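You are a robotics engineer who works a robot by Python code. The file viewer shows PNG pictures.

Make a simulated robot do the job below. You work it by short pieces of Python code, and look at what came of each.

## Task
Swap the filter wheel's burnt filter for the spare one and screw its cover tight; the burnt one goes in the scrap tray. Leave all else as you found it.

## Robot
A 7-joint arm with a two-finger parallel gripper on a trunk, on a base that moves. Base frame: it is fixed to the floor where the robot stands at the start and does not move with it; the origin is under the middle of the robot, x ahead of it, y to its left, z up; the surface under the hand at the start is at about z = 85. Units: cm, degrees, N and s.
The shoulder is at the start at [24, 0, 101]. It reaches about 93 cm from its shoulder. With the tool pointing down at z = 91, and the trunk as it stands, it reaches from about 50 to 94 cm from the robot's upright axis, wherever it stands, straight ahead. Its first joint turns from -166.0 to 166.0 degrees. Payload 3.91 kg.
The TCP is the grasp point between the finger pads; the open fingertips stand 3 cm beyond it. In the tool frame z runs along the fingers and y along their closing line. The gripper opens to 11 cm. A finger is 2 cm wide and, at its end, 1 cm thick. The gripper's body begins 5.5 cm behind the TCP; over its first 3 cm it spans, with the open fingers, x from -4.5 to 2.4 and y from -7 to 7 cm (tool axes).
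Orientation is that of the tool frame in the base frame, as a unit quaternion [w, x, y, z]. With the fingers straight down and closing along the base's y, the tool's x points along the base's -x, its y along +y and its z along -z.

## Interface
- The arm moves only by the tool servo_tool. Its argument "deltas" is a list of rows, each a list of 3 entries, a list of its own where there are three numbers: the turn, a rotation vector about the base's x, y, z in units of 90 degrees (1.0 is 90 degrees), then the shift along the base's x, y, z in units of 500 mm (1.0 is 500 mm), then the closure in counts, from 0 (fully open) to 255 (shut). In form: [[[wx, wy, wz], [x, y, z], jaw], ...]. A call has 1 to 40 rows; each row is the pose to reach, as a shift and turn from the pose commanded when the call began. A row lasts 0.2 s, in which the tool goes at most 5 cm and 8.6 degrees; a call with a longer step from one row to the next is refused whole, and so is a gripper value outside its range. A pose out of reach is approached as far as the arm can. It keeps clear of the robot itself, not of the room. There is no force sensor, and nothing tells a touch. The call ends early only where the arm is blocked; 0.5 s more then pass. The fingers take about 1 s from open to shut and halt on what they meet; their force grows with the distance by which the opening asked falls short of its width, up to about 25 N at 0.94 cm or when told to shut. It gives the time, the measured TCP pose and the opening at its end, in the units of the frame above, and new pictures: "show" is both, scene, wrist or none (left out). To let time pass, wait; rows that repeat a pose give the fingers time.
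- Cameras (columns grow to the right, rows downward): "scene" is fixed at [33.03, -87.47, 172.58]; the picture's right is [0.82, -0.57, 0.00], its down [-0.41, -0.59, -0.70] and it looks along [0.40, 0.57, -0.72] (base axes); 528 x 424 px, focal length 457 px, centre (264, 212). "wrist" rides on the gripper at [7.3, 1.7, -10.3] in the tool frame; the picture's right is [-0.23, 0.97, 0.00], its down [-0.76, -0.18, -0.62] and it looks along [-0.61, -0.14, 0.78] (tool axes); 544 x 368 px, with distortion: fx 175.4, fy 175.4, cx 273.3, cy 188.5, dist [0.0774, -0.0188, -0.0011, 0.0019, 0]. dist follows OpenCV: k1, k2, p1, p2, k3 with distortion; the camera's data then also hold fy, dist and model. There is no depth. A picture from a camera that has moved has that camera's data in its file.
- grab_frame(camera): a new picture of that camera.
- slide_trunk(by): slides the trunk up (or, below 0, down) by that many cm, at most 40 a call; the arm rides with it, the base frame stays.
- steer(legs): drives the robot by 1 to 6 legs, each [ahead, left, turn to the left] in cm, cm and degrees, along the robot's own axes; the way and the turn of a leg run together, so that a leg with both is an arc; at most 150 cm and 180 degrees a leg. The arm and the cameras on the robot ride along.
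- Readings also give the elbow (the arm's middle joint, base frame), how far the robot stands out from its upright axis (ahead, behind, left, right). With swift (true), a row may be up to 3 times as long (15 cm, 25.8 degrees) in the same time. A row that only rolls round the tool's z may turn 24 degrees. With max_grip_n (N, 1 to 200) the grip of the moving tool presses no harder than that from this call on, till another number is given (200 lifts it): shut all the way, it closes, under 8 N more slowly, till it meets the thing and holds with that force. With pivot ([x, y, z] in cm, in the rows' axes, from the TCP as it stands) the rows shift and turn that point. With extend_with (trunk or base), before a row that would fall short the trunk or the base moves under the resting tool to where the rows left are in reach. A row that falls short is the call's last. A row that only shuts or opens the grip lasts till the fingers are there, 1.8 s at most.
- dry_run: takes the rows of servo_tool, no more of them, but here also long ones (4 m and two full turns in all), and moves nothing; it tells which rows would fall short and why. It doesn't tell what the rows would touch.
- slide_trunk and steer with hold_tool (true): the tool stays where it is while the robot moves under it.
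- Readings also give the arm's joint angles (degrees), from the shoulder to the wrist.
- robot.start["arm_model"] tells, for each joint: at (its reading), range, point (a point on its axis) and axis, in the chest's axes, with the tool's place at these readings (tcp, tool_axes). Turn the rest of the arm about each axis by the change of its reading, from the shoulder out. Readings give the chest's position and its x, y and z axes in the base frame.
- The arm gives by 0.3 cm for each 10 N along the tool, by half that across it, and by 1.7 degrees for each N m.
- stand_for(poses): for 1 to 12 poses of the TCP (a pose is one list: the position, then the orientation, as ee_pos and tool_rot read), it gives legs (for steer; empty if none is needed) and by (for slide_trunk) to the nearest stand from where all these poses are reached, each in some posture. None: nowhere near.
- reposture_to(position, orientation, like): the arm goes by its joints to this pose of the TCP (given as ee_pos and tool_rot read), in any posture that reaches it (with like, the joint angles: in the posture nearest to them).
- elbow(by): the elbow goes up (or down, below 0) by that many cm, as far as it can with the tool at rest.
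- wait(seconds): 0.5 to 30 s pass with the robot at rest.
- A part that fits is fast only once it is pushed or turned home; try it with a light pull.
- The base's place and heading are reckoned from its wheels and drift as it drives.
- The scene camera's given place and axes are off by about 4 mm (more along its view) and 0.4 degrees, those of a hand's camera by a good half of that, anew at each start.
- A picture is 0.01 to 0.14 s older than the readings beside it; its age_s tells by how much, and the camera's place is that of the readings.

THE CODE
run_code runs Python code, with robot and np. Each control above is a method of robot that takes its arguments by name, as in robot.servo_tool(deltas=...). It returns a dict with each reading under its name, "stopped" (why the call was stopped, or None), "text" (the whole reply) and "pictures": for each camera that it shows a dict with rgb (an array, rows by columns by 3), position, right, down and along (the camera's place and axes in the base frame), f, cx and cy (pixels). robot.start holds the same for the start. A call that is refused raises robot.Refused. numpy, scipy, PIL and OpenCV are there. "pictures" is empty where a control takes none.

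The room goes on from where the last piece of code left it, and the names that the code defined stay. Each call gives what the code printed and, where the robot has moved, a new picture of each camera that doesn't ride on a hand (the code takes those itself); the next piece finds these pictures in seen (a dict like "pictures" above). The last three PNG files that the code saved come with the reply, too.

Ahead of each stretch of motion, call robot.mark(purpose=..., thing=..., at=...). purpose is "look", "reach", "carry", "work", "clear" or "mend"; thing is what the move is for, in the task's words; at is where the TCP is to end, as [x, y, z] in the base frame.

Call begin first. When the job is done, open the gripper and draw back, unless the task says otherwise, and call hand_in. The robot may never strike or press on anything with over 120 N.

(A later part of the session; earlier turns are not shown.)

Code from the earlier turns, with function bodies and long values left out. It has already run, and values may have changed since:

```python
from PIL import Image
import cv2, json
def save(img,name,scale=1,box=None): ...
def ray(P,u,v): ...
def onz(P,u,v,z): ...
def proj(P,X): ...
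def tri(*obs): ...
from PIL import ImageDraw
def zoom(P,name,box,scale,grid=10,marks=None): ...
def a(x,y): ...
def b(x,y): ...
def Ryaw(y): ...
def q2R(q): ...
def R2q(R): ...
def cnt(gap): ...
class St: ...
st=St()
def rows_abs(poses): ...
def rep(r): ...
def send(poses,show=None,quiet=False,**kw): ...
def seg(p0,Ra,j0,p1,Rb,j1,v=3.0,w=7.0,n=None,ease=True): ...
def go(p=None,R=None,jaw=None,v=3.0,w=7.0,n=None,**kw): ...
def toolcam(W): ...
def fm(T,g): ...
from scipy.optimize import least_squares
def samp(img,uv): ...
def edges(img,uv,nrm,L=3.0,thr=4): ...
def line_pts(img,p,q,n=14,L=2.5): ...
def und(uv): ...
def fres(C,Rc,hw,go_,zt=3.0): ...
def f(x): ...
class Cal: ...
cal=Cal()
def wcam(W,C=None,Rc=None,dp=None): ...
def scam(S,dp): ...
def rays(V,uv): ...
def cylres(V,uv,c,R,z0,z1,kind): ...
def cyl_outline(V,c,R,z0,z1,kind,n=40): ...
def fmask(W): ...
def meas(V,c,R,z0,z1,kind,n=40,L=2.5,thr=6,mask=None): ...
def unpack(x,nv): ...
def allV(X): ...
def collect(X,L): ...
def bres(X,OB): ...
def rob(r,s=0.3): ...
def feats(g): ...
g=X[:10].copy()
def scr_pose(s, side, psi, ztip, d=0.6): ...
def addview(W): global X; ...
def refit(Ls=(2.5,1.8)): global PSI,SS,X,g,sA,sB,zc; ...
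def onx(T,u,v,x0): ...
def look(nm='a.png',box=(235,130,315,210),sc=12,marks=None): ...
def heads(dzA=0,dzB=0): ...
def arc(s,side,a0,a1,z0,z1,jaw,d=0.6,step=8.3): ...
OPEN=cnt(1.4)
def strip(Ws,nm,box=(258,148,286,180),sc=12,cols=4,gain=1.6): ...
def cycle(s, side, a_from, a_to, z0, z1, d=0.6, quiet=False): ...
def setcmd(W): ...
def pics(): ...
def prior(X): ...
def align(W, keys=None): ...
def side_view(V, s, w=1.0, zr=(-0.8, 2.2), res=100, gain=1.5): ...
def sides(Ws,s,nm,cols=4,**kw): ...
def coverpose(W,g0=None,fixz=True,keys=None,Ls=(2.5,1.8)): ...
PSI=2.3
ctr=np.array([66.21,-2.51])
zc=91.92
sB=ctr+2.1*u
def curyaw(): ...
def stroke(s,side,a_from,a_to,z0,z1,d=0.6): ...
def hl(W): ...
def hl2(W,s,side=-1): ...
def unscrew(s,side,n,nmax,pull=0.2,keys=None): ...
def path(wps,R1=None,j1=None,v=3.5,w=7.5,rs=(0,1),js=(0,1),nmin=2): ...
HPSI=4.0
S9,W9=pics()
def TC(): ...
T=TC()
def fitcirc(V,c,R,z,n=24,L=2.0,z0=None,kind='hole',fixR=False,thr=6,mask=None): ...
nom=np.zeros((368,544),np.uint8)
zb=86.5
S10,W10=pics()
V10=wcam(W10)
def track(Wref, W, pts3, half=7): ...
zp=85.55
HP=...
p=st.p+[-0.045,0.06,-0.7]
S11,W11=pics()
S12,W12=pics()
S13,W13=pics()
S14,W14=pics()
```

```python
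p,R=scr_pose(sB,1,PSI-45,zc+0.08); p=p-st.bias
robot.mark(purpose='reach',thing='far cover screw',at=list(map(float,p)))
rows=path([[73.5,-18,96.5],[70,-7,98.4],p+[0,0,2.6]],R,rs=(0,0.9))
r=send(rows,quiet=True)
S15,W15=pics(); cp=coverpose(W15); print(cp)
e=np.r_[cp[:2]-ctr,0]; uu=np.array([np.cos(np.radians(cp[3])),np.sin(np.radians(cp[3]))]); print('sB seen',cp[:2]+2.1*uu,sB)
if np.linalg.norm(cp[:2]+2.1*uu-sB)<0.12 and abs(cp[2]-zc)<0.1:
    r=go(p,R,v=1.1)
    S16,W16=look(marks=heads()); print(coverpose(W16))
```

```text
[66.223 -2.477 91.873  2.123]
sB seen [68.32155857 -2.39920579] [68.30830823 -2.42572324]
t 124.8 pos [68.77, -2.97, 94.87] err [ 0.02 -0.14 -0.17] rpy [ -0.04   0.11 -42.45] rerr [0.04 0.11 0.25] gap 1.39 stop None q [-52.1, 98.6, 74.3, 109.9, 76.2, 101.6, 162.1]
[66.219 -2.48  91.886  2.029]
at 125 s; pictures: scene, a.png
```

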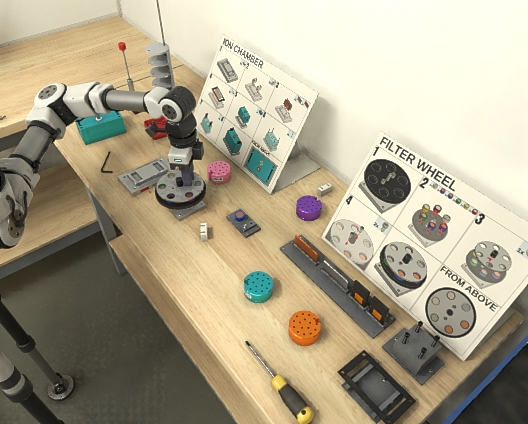

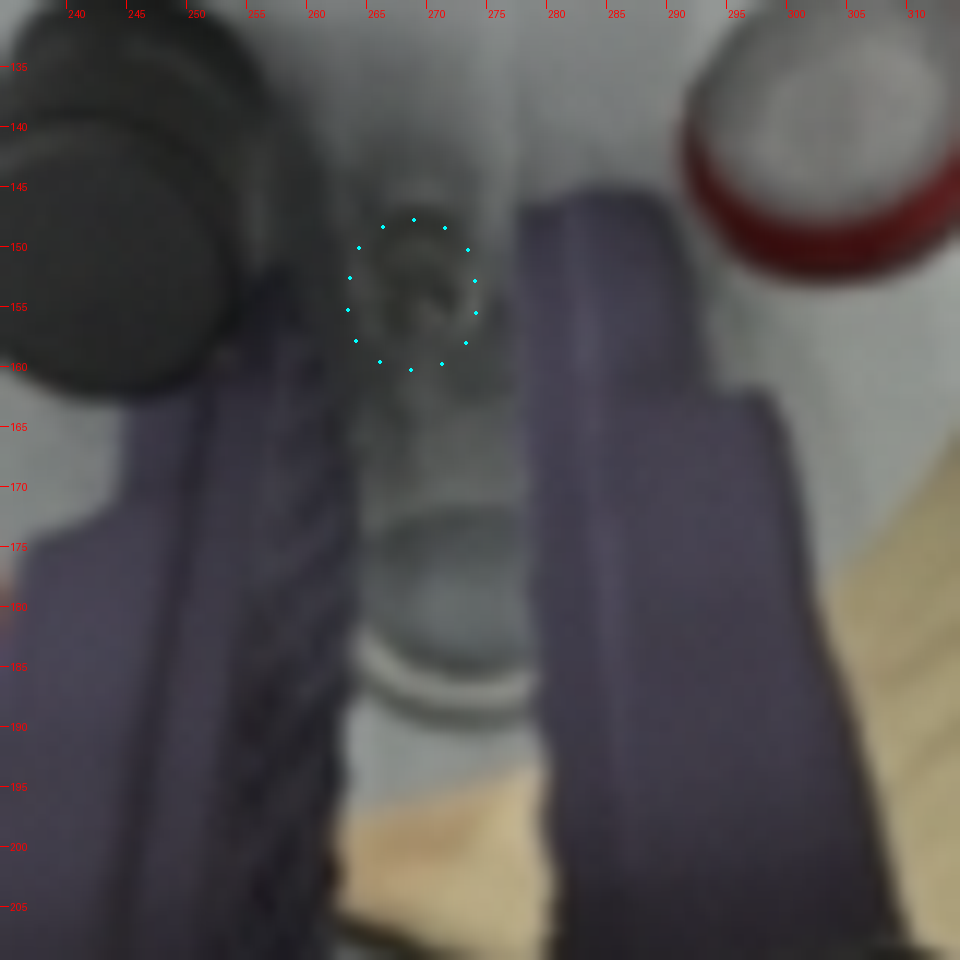

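```python
robot.mark(purpose='work',thing='far cover screw',at=list(map(float,scr_pose(sB,1,PSI+45,zc+.3)[0])))
r=send([(st.p,st.R,255)]+arc(sB,1,-45,45,zc+0.08,zc+0.10,255))
S17,W17=pics(); print(coverpose(W17)); HB2=[W17]; nB=1
def unscrew(s,side,n,nmax,pull=0.2,keys=None):
    Ws=[]
    while n<nmax:
        z0=zc+0.08+0.012*n
        r,W=stroke(s,side,-45,45,z0,z0+0.02+pull); n+=1; Ws.append(W); cp=coverpose(W,keys=keys)
        lag=cp[2]-zc
        print(n,'gap',r['finger_gap'],'errz',round(r['ee_pos'][2]-st.p[2],2),'cover',cp,'lag',round(lag,3),r['stopped'])
        if r['stopped'] or (pull>0 and lag<pull*0.4) or not 0.65<r['finger_gap']<0.95 or abs(cp[3]-PSI)>2 or np.linalg.norm(cp[:2]-ctr)>0.15: break
    return n,Ws
if 0.65<r['finger_gap']<0.95:
    nB,Ws=unscrew(sB,1,nB,8,pull=0); HB2+=Ws
sides(HB2,sB,'a.png',zr=(-1.5,2.5))
```

```text
t 128.2 pos [68.75, -1.78, 95.03] err [ 0.03  0.2  -0.03] rpy [ 0.1  -0.05 47.54] rerr [0.1  0.05 0.24] gap 0.8 stop None q [-55.5, 108.1, 80.2, 109.9, 69.7, 92.9, 76.1]
[66.197 -2.606 91.882  2.248]
2 gap 0.8 errz -0.02 cover [66.199 -2.571 91.895  1.76 ] lag -0.025 None
3 gap 0.8 errz -0.01 cover [66.189 -2.535 91.879  0.028] lag -0.041 None
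[0.02 0.09 0.03 0.08 0.07 0.04]
[0.01 0.06 0.03 0.08 0.02 0.33]
[0.02 0.02 0.04 0.03 0.02 0.11]
at 141 s; pictures: scene, a.png
```

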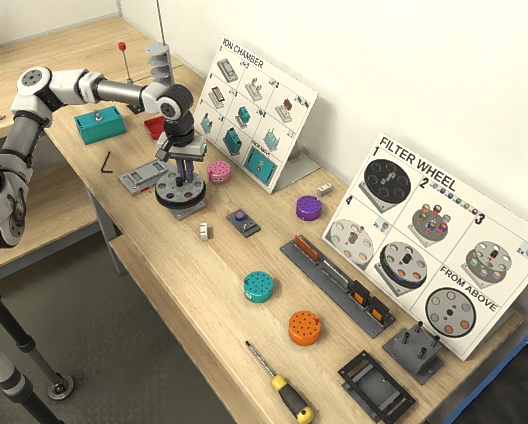

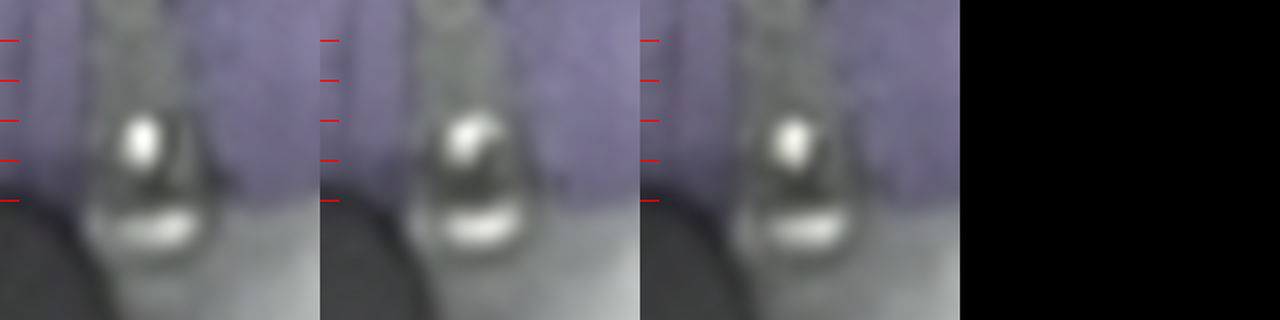

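```python
def ortho(V,c,z,half=7.5,res=60,gain=1.2):
    a_=np.arange(-half,half,1/res); yy,xx=np.meshgrid(-a_,-a_)   # image right = -y, image down = -x
    P=np.stack([c[0]+xx,c[1]+yy,np.full_like(xx,z)],-1); uv=proj(V,P.reshape(-1,3)).reshape(len(a_),len(a_),2).astype(np.float32)
    return np.clip(cv2.remap(V['rgb'].astype(np.float32),uv[...,0],uv[...,1],cv2.INTER_CUBIC)*gain,0,255).astype(np.uint8)
ims=[ortho(wcam(W),ctr,zc,res=45) for W in (HB2[0],HB2[2])]
save(np.hstack(ims),'a.png')
d=np.clip(128+3*(HB2[2]['rgb'].astype(float)*HB2[0]['rgb'].mean()/HB2[2]['rgb'].mean()-HB2[0]['rgb']),0,255).astype(np.uint8)
save(d,'b.png',5,(150,10,390,230))
```

```text
at 141 s; pictures: a.png, b.png
```

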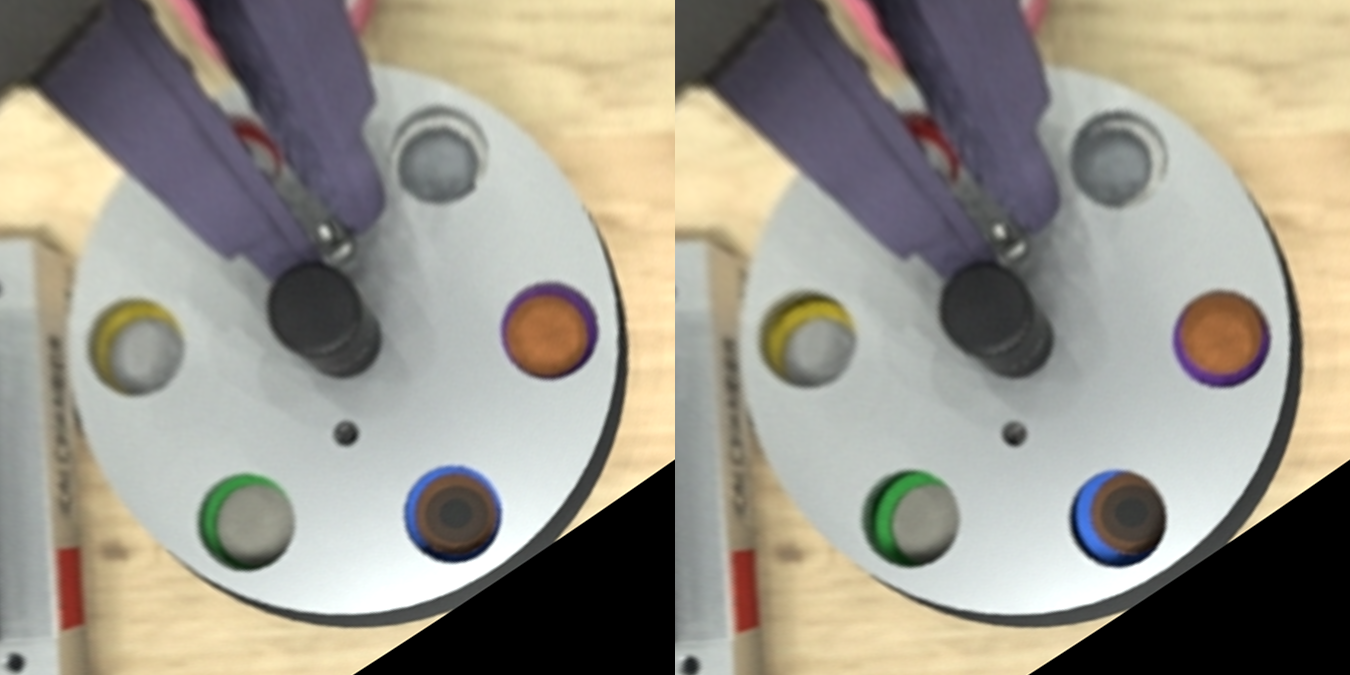

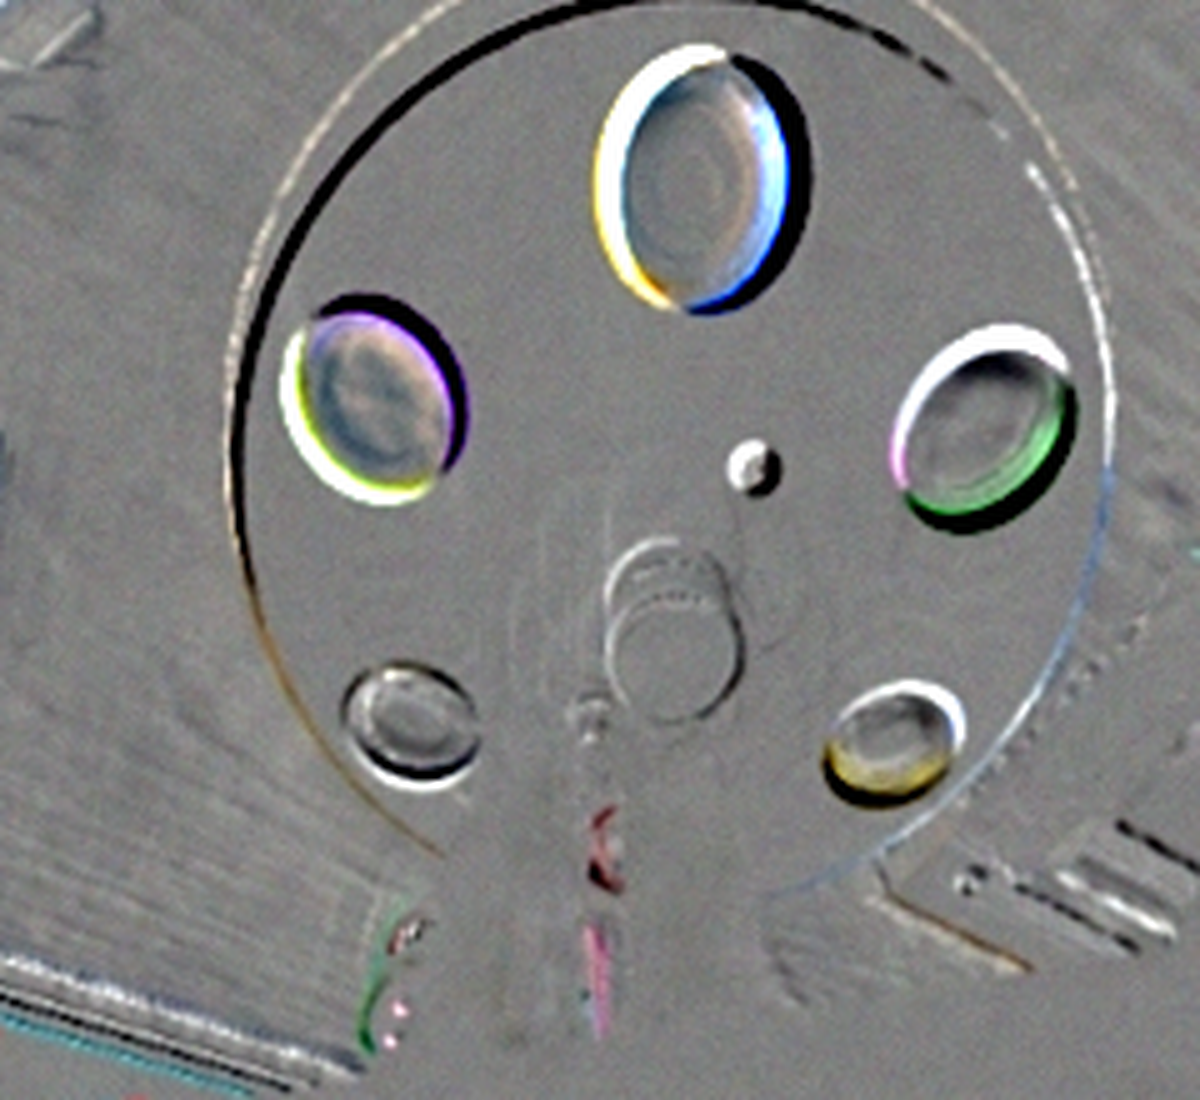

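```python
PSI0=3.15; u0=np.array([np.cos(np.radians(PSI0)),np.sin(np.radians(PSI0))]); sA=ctr-2.1*u0; sB=ctr+2.1*u0; g0=g.copy()
def stroke(s,side,a_from,a_to,z0,z1,d=0.6,hop=0.1):
    back=arc(s,side,curyaw()-PSI,a_from,z0,z0,OPEN,d,step=8.45)
    back=[(p+[0,0,hop if i<len(back)-1 else 0],R,j) for i,(p,R,j) in enumerate(back)]
    r=send([(st.p,st.R,OPEN)]+back+[(back[-1][0],back[-1][1],255)]+arc(s,side,a_from,a_to,z0,z1,255,d),quiet=True)
    S,W=pics(); return r,W
def unscrew(s,side,n,nmax,pull=0.2,keys=None):
    Ws=[]
    while n<nmax:
        z0=zc+0.12+0.01*n
        r,W=stroke(s,side,-43,45,z0,z0+0.02+pull,d=0.62); n+=1; Ws.append(W); cp=coverpose(W,keys=keys,Ls=(4,2.5,1.8))
        lag=cp[2]-zc; moved=abs(cp[3]+30-np.degrees(g[7])); g[7]=np.radians(cp[3]+30); g[:2]=cp[:2]
        print(n,'gap',r['finger_gap'],'errz',round(r['ee_pos'][2]-st.p[2],2),'cover',cp,'lag',round(lag,3),r['stopped'])
        if r['stopped'] or (pull>0 and lag<pull*0.4) or not 0.65<r['finger_gap']<0.95 or moved>2: break
    return n,Ws
g[7]=np.radians(30.03)
nB,Ws=unscrew(sB,1,nB,15,pull=0); HB2+=Ws
sides(Ws,sB,'a.png',zr=(-1.5,2.5))
```

```text
4 gap 0.8 errz 0.01 cover [66.175 -2.509 91.875 -0.172] lag -0.045 None
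5 gap 0.8 errz -0.05 cover [66.205 -2.488 91.928 -0.141] lag 0.008 None
6 gap 0.79 errz -0.04 cover [66.213 -2.479 91.913 -0.101] lag -0.007 None
7 gap 0.79 errz -0.02 cover [66.181 -2.49  91.909 -0.46 ] lag -0.011 None
8 gap 0.79 errz -0.02 cover [66.194 -2.491 91.906 -0.034] lag -0.014 None
9 gap 0.79 errz -0.06 cover [66.193 -2.494 91.932 -0.312] lag 0.012 None
10 gap 0.79 errz -0.02 cover [66.188 -2.49  91.883 -0.23 ] lag -0.037 None
11 gap 0.79 errz -0.04 cover [66.197 -2.498 91.886 -0.065] lag -0.034 None
12 gap 0.79 errz -0.05 cover [66.186 -2.499 91.908 -0.009] lag -0.012 None
13 gap 0.8 errz -0.05 cover [66.211 -2.472 91.897 -0.158] lag -0.023 None
14 gap 0.8 errz -0.08 cover [66.199 -2.492 91.939 -0.049] lag 0.019 None
15 gap 0.8 errz -0.03 cover [66.178 -2.503 91.887 -0.307] lag -0.033 None
[ 0.   -0.    0.04  0.05  0.01 -0.08]
[-0.02 -0.02 -0.01  0.07  0.07 -0.1 ]
[-0.03 -0.03  0.    0.04  0.07 -0.13]
[-0.   -0.01  0.01  0.05 -0.01  0.1 ]
[-0.01 -0.02  0.01  0.02  0.01 -0.17]
[-0.01 -0.01 -0.02  0.05  0.08  0.  ]
[-0.01 -0.02  0.04  0.04 -0.   -0.05]
[-0.01 -0.01  0.03  0.06  0.07 -0.14]
[-0.01 -0.01  0.01  0.03 -0.   -0.18]
[-0.03 -0.04  0.02  0.01  0.05 -0.09]
[-0.02 -0.02 -0.02  0.07  0.04 -0.15]
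[ 0.   -0.    0.03  0.03  0.02  0.  ]
at 218 s; pictures: scene, a.png
```

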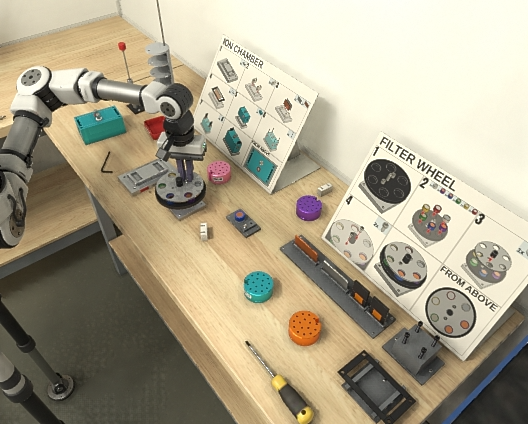

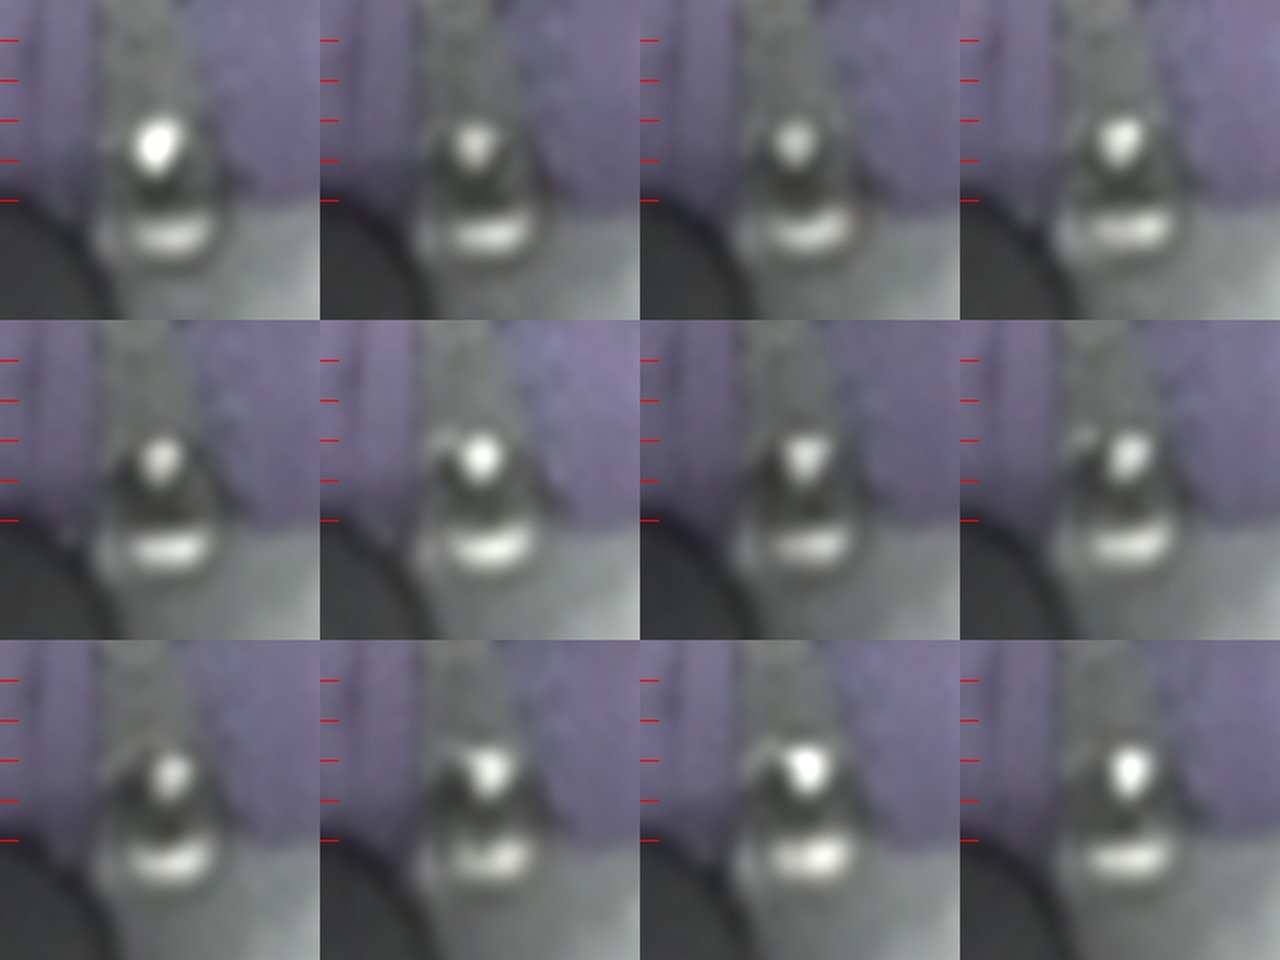

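```python
nB,Ws=unscrew(sB,1,nB,22,pull=0.2); HB2+=Ws
sides(Ws,sB,'a.png',zr=(-1.5,2.5))
# second parking hole from the earlier pictures
V14=wcam(W14,dp=np.r_[track(W9,W14,HP[:3]),0,0,0])
print(onz(V14,255+(1098-840)/12-.5,140+383/12-.5,zb))
zoom(V14,'b.png',(255,140,295,185),20,grid=5,marks=np.vstack([cyl_outline(V14,np.array([76.69,-20.26]),.31,zb,zb,'out',14)[0],cyl_outline(V14,np.array([74.696,-20.40]),.425,zb+.39,zb+.89,'out',14)[0]]))
```

```text
16 gap 0.8 errz -0.27 cover [66.2   -2.492 92.111 -0.204] lag 0.191 None
17 gap 0.8 errz -0.06 cover [66.211 -2.47  91.908 -0.212] lag -0.012 None
[ 0.02  0.02 -0.19  0.08  0.05  0.  ]
[ 0.   -0.    0.01  0.05  0.03  0.  ]
[ 76.64810692 -20.37465911  86.5       ]
at 231 s; pictures: scene, a.png, b.png
```

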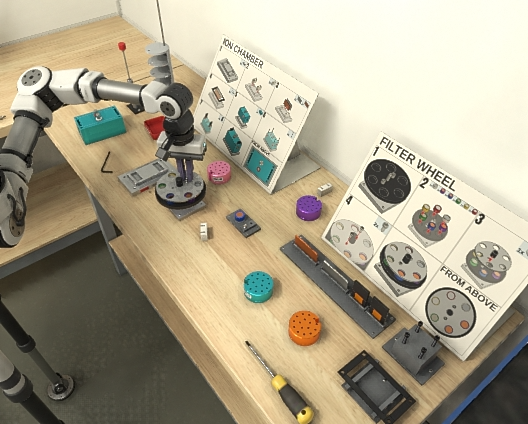

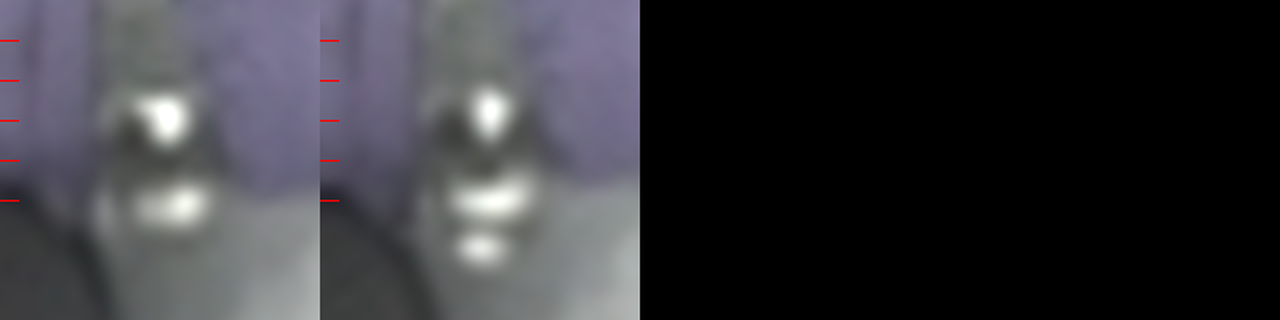

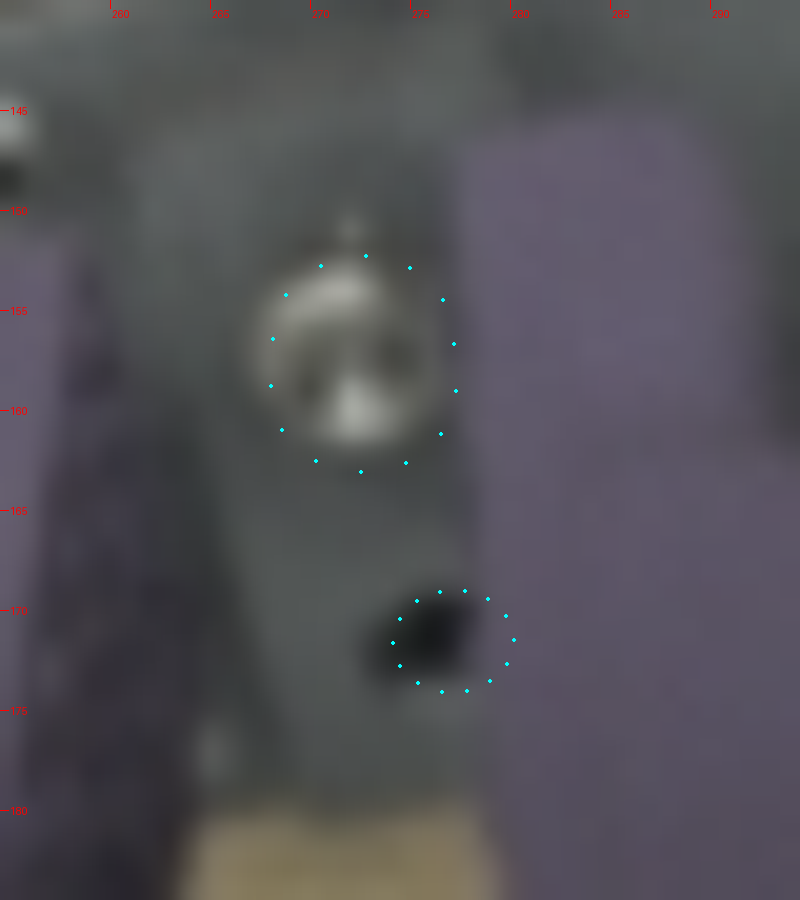

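```python
B_free_pose=(st.p.copy(),st.R); h2=np.array([76.67,-20.30])
p,R=scr_pose(h2,1,HPSI,zb+3.2,d=0.62)
robot.mark(purpose='carry',thing='far cover screw',at=list(map(float,p-[0,0,2.85])))
up=seg(st.p,st.R,255,st.p+[0,0,1.4],st.R,255,n=3,ease=False)
p0=st.p.copy(); st.p=up[-1][0]; rest=path([st.p+[0.2,-0.4,1.6],[71,-8,99],p-st.bias],R,rs=(0.15,1)); st.p=p0
r=send(up+rest)
S18,W18=pics(); V18=wcam(W18)
zoom(V18,'a.png',(235,95,335,185),12,grid=5,marks=np.vstack([cyl_outline(V18,h,.31,zb,zb,'out',14)[0] for h in(h2,)]))
print(track(W9,W18,HP[:3]),fitcirc(V18,h2,.316,zb,mask=nom))
zoom(S18,'b.png',(145,160,215,215),12)
```

```text
t 233.7 pos [77.43, -20.24, 92.65] err [ 0.14  0.02 -0.09] rpy [0.01 0.23 3.9 ] rerr [-0.01  0.23 -0.1 ] gap 0.8 stop None q [-22.0, 102.9, 86.3, 83.4, 77.3, 95.1, 113.6]
[ 0.114 -0.053 -0.003] (array([ 76.607, -20.245,   0.289]), 24, np.float64(0.08))
at 234 s; pictures: scene, a.png, b.png
```

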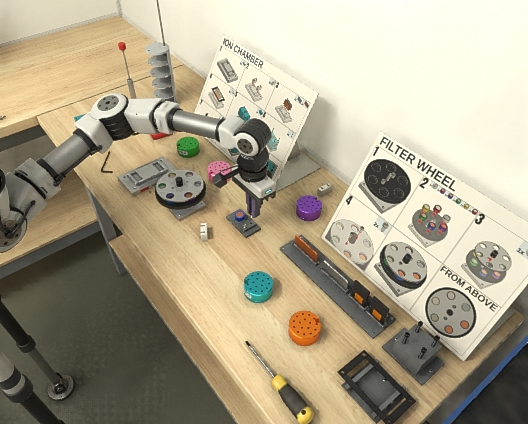

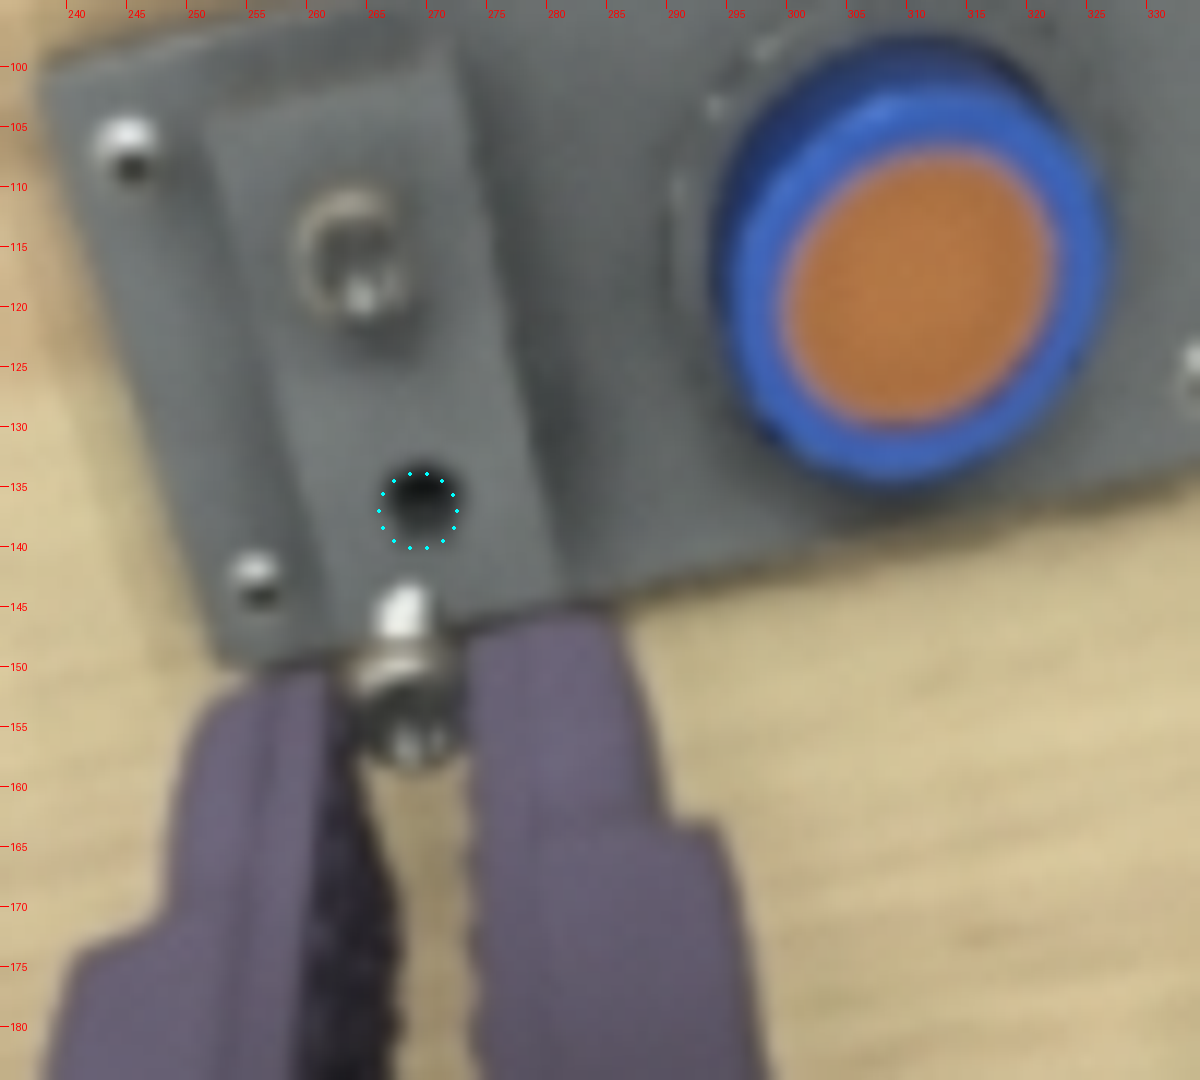

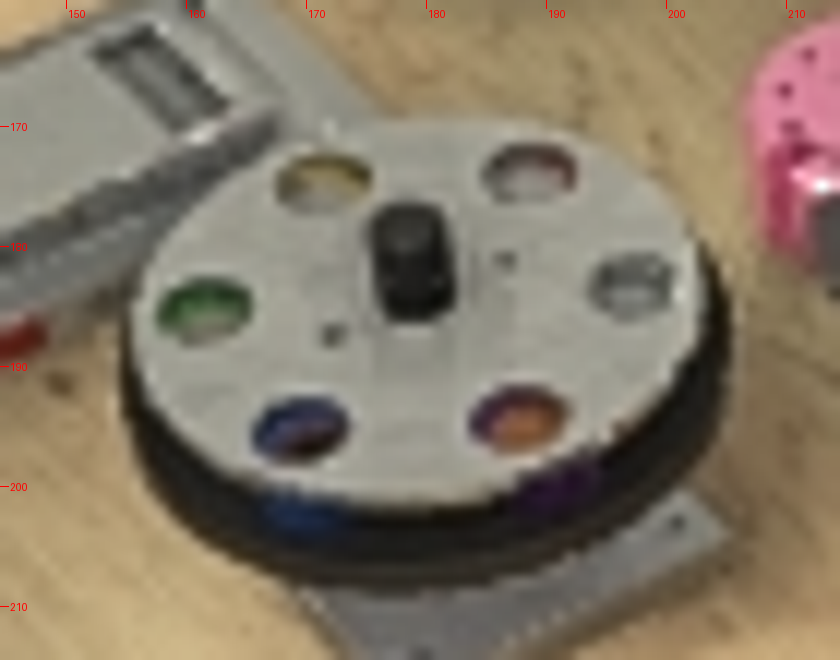

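```python
for z in(2.45,2.95,3.95,4.15): print(z,proj(T,[[0.62+0.25,0,z],[0.62+.425,0,z],[0.62,0,z],[0.62-.425,0,z]]).round(1).tolist())
HP2=[(onz(V18,245.2,107,zp),.4),(onz(V18,255.8,142.8,zp),.3),(np.r_[fitcirc(V18,[75.45,-16.45],.93,87.1,L=1.6)[0][:2],87.1],1.2),(onz(V18,264,115.5,zb+.85),.5)]
h2v=np.array([76.615,-20.245])
p,R=scr_pose(h2v,1,HPSI,zb+1.35,d=0.62)
r=go(p-st.bias,R,v=0.9)
S19,W19=pics(); d=track(W18,W19,[HP2[0],HP2[2],HP2[3]]); print(d)
V19=wcam(W19,dp=np.r_[d,0,0,0])
zoom(V19,'a.png',(250,125,290,165),20,grid=5,marks=cyl_outline(V19,h2v,.3,zb,zb,'out',14)[0])
```

```text
2.45 [[267.9, 153.4], [267.4, 151.4], [268.7, 156.2], [270.0, 160.8]]
2.95 [[268.1, 150.4], [267.5, 148.5], [268.8, 153.2], [270.1, 157.8]]
3.95 [[268.3, 145.0], [267.8, 143.1], [269.0, 147.7], [270.2, 152.1]]
4.15 [[268.3, 144.0], [267.8, 142.1], [269.0, 146.7], [270.2, 151.1]]
t 234.6 pos [77.2, -20.2, 90.84] err [-0.03  0.   -0.05] rpy [0.01 0.23 4.01] rerr [-0.01  0.23  0.01] gap 0.8 stop None q [-22.4, 101.5, 87.5, 84.6, 78.5, 93.6, 113.0]
[-0.018 -0.024 -0.062]
at 235 s; pictures: scene, a.png
```

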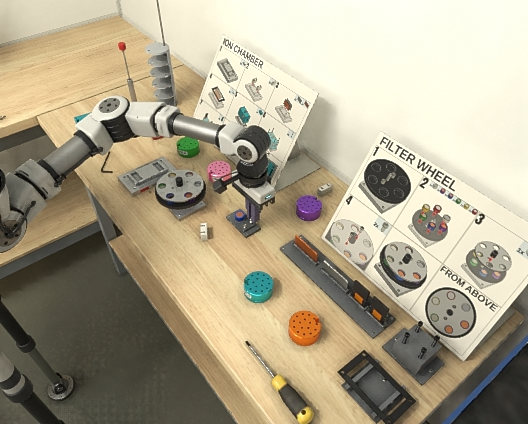

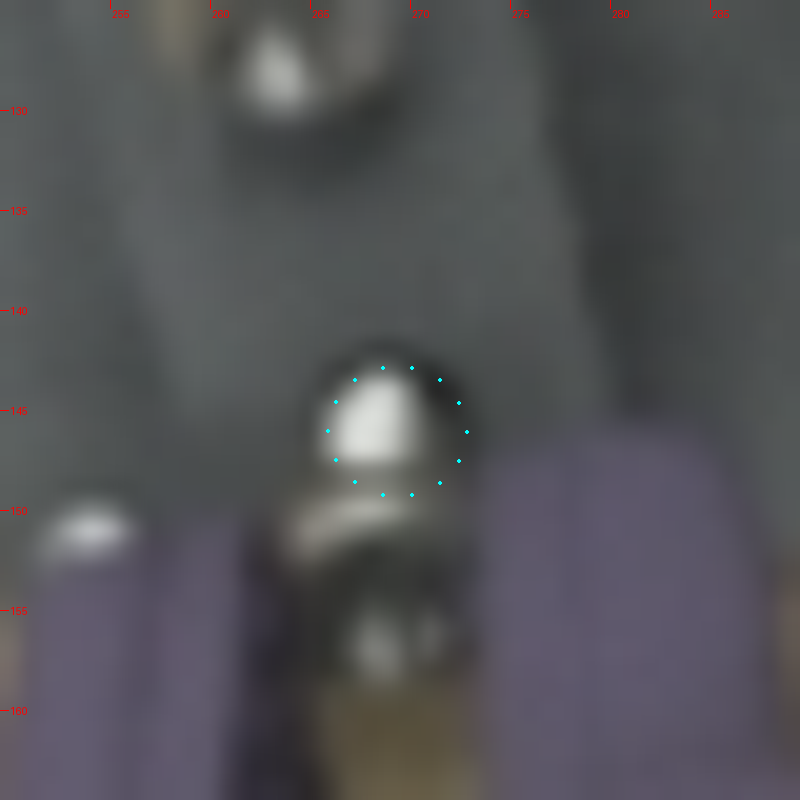

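```python
r=go(st.p+[0.0,0.03,-0.5],v=0.3)
S20,W20=pics(); d=track(W18,W20,[HP2[0],HP2[2],HP2[3]]); print(d)
if d[2]<0.06:
    r=go(st.p+[0,0,-0.5],v=0.3)
    S21,W21=pics(); d=track(W18,W21,[HP2[0],HP2[2],HP2[3]]); print(d)
    strip([W19,W20,W21],'a.png',box=(255,130,285,165),sc=14,gain=1.3,cols=3)
```

```text
t 235.6 pos [77.17, -20.18, 90.28] err [-0.06 -0.01 -0.11] rpy [0.01 0.23 4.01] rerr [-0.01  0.23  0.01] gap 0.8 stop None q [-22.5, 101.2, 87.8, 84.9, 78.8, 93.3, 112.9]
[-0.004 -0.031 -0.043]
t 236.3 pos [77.29, -20.16, 89.98] err [0.06 0.01 0.09] rpy [0.01 0.23 4.01] rerr [-0.01  0.23  0.01] gap 0.8 stop None q [-22.5, 100.9, 88.1, 85.1, 79.1, 92.9, 112.9]
[-0.015 -0.     0.051]
at 236 s; pictures: scene, a.png
```

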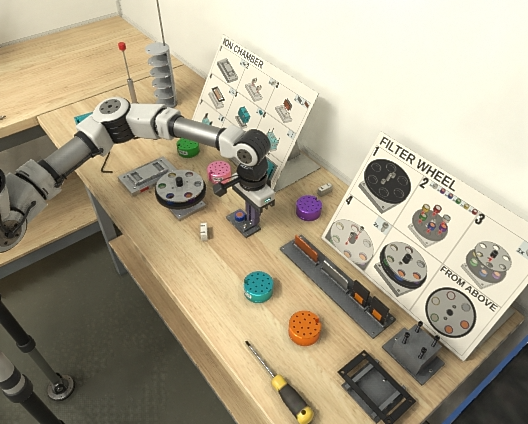

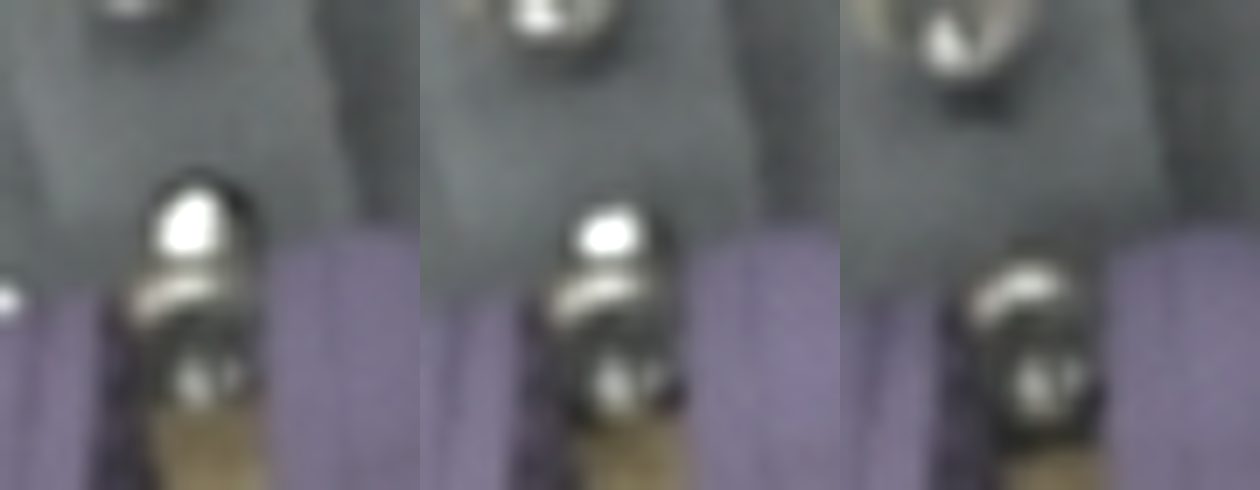

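```python
parkB=(st.p.copy(),st.R)
robot.mark(purpose='clear',thing='far cover screw',at=list(map(float,st.p+[0,0,2])))
r=send([(st.p,st.R,OPEN)]+seg(st.p,st.R,OPEN,st.p+[0,0,1.8],st.R,OPEN,n=2),quiet=True)
S22,W22=pics()
pk=np.r_[ctr[0]-0.01,ctr[1]+0.02,zc+3.3]-st.bias
robot.mark(purpose='reach',thing="the cover's knob",at=list(map(float,pk)))
r=send(path([[75.5,-17,96.5],[68.5,-6,98.6],pk+[0,0,2.2],pk],Ryaw(0),cnt(2.8),js=(0.1,0.7)))
S23,W23=pics(); print(coverpose(W23))
zoom(wcam(W23),'a.png',(190,70,360,220),7)
im=ortho(scam(S18,cal.ds),[68,-3],85,half=42,res=14,gain=1); I=Image.fromarray(im); d_=ImageDraw.Draw(I)
for xx in range(30,110,10): d_.line([(0,(110-xx)*14),(1176,(110-xx)*14)],fill=(0,0,255)); d_.text((2,(110-xx)*14),str(xx),fill=(255,0,0))
for yy in range(-40,40,10): d_.line([((39-yy)*14,0),((39-yy)*14,1176)],fill=(0,0,255)); d_.text(((39-yy)*14+2,2),str(yy),fill=(255,0,0))
I.save('b.png')
strip([W22],'c.png',box=(250,105,295,170),sc=10,gain=1.3,cols=1)
```

```text
t 240.1 pos [66.27, -2.58, 95.27] err [ 0.07 -0.09  0.01] rpy [0.11 0.   0.  ] rerr [0.11 0.   0.  ] gap 2.78 stop None q [-56.2, 102.9, 75.2, 114.9, 72.1, 97.6, 118.4]
[66.268 -2.425 91.962 -0.141]
at 240 s; pictures: scene, a.png, b.png, c.png
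```

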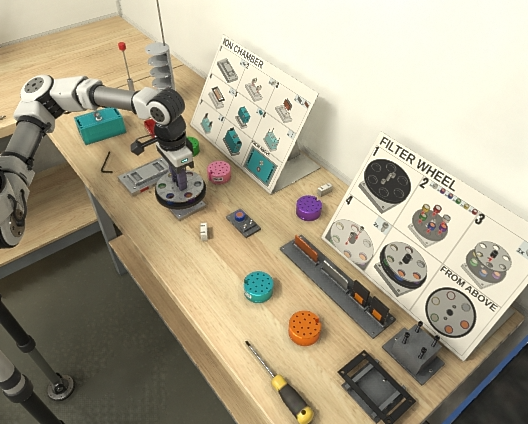

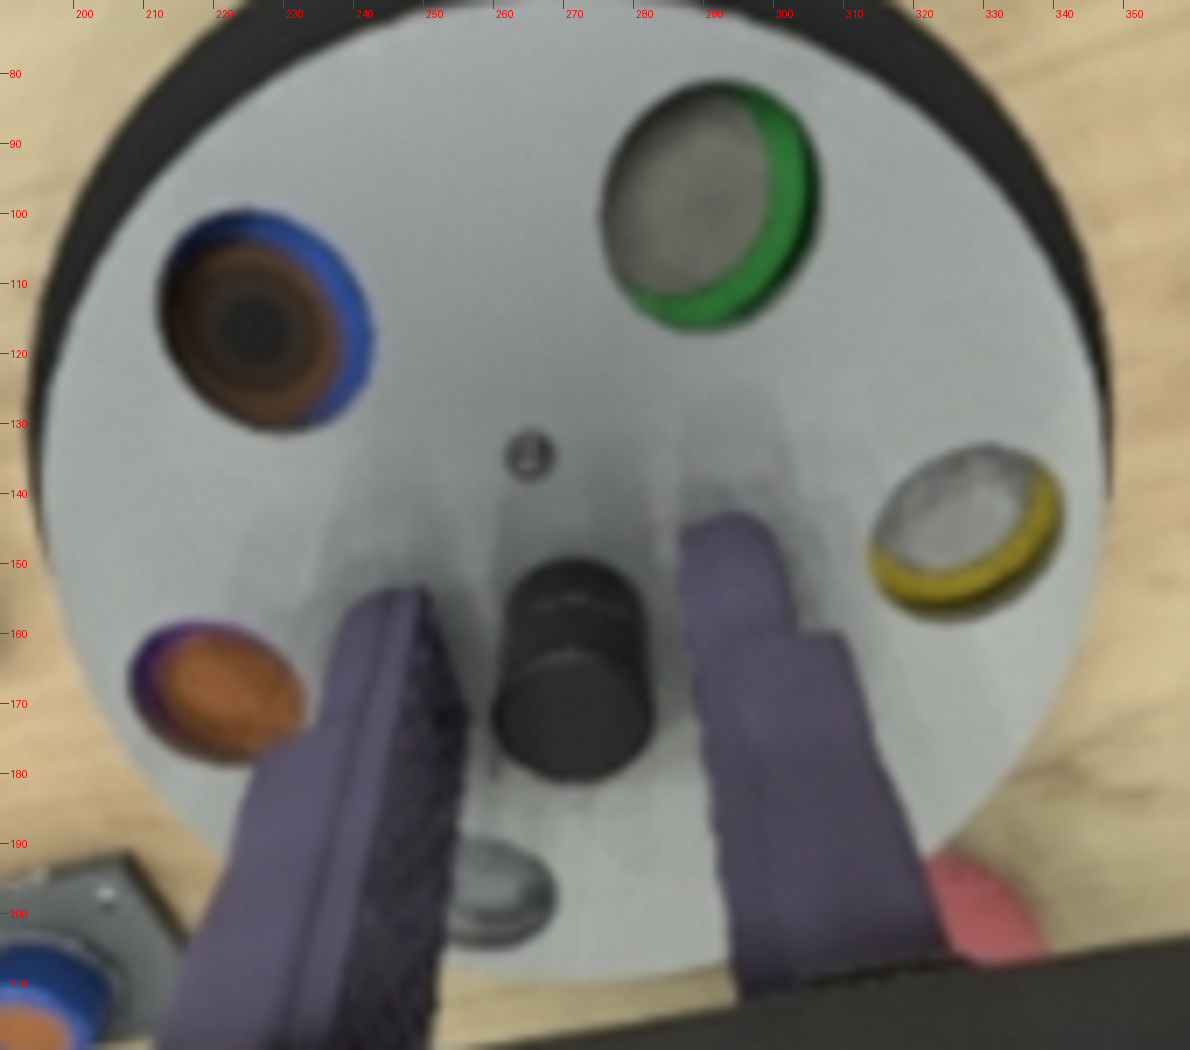

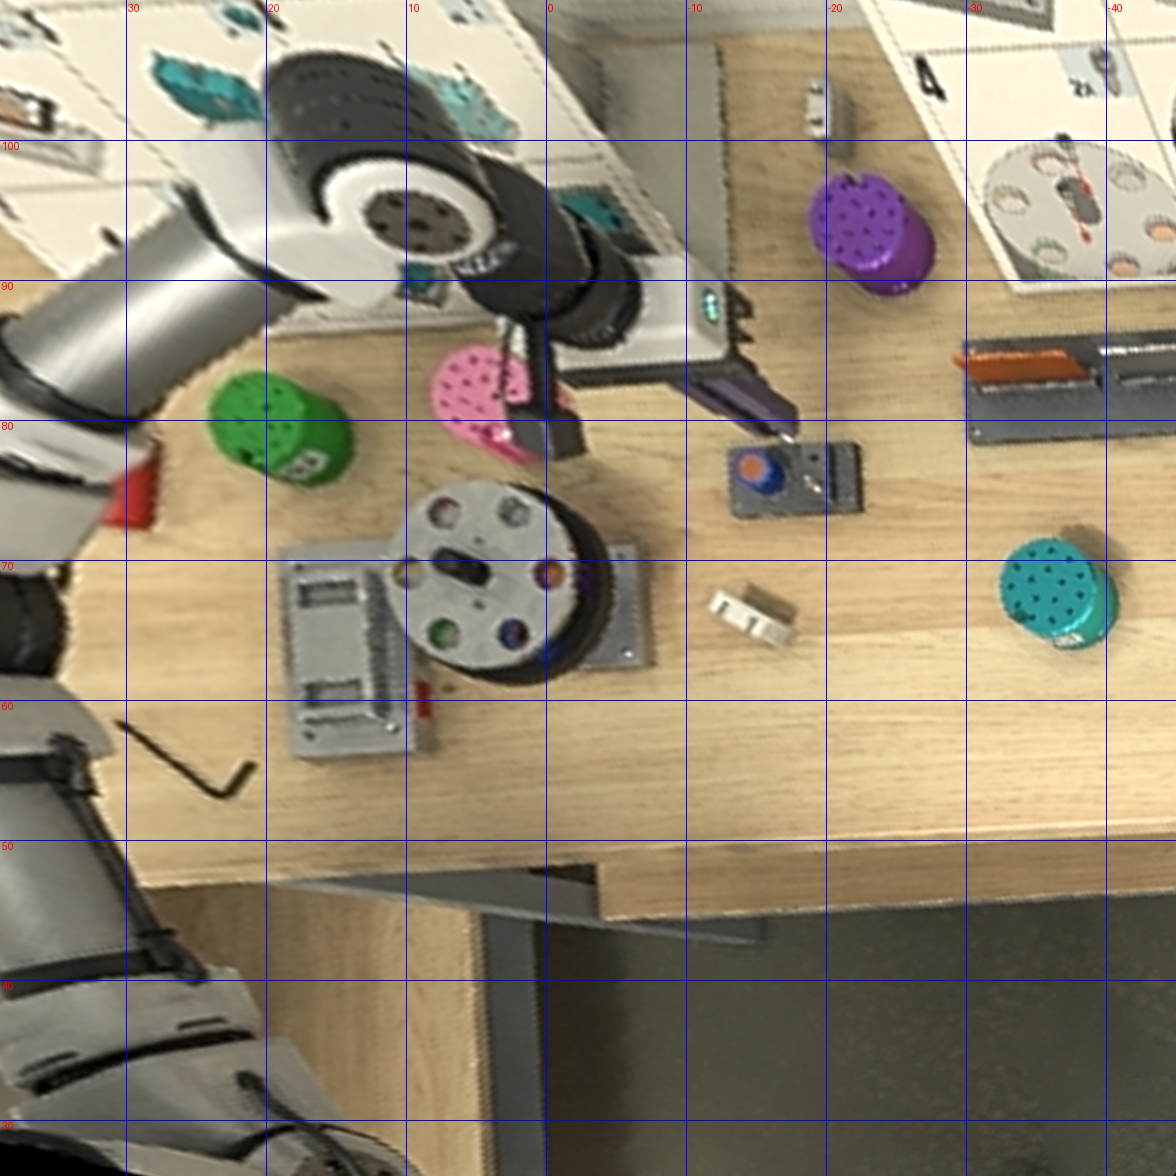

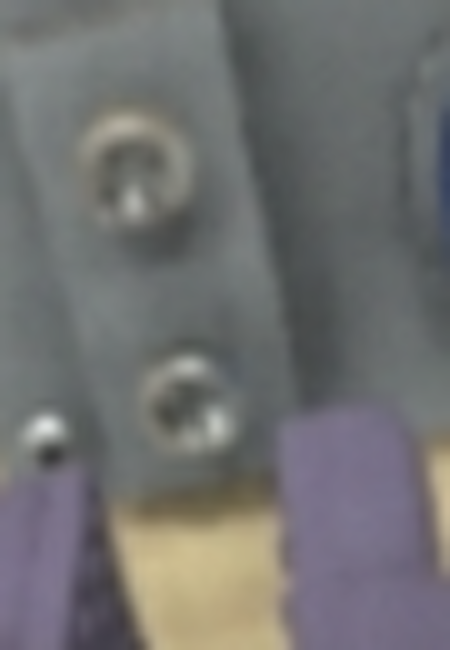

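```python
pc=np.array([59.0,-25.0,88.6])
print(robot.dry_run(deltas=rows_abs([(st.p+[0,0,3],st.R,255),(pc+[0,0,9],st.R,255),(pc,st.R,255)]))['text'])
r=send([(st.p+[0.05,0.05,0],st.R,st.jaw),(st.p+[0.05,0.05,0],st.R,255)])
S24,W24=pics(); cpg=coverpose(W24); print(cpg); knob_pose=(st.p.copy(),st.R)
robot.mark(purpose='carry',thing='cover',at=list(map(float,pc)))
r=go(st.p+[0,0,2.5],v=0.9)
S25,W25=pics(); gg=g.copy(); gg[2]+=2.5; print(coverpose(W25,gg))
zoom(S25,'a.png',(145,140,225,225),12); zoom(wcam(W25),'b.png',(170,40,380,230),6)
```

```text
every row is in reach
t 241.0 pos [66.2, -2.41, 95.17] err [-0.05  0.03 -0.09] rpy [0.11 0.   0.  ] rerr [0.11 0.   0.  ] gap 1.74 stop None q [-56.2, 102.8, 75.3, 114.8, 72.1, 97.6, 118.6]
[66.235 -2.444 91.979 -0.116]
t 242.2 pos [66.21, -2.39, 97.73] err [-0.04  0.05 -0.03] rpy [0.11 0.   0.  ] rerr [0.11 0.   0.  ] gap 1.74 stop None q [-55.9, 104.6, 72.8, 112.9, 69.7, 99.6, 119.1]
[66.234 -2.445 94.483 -0.142]
at 242 s; pictures: scene, a.png, b.png
```

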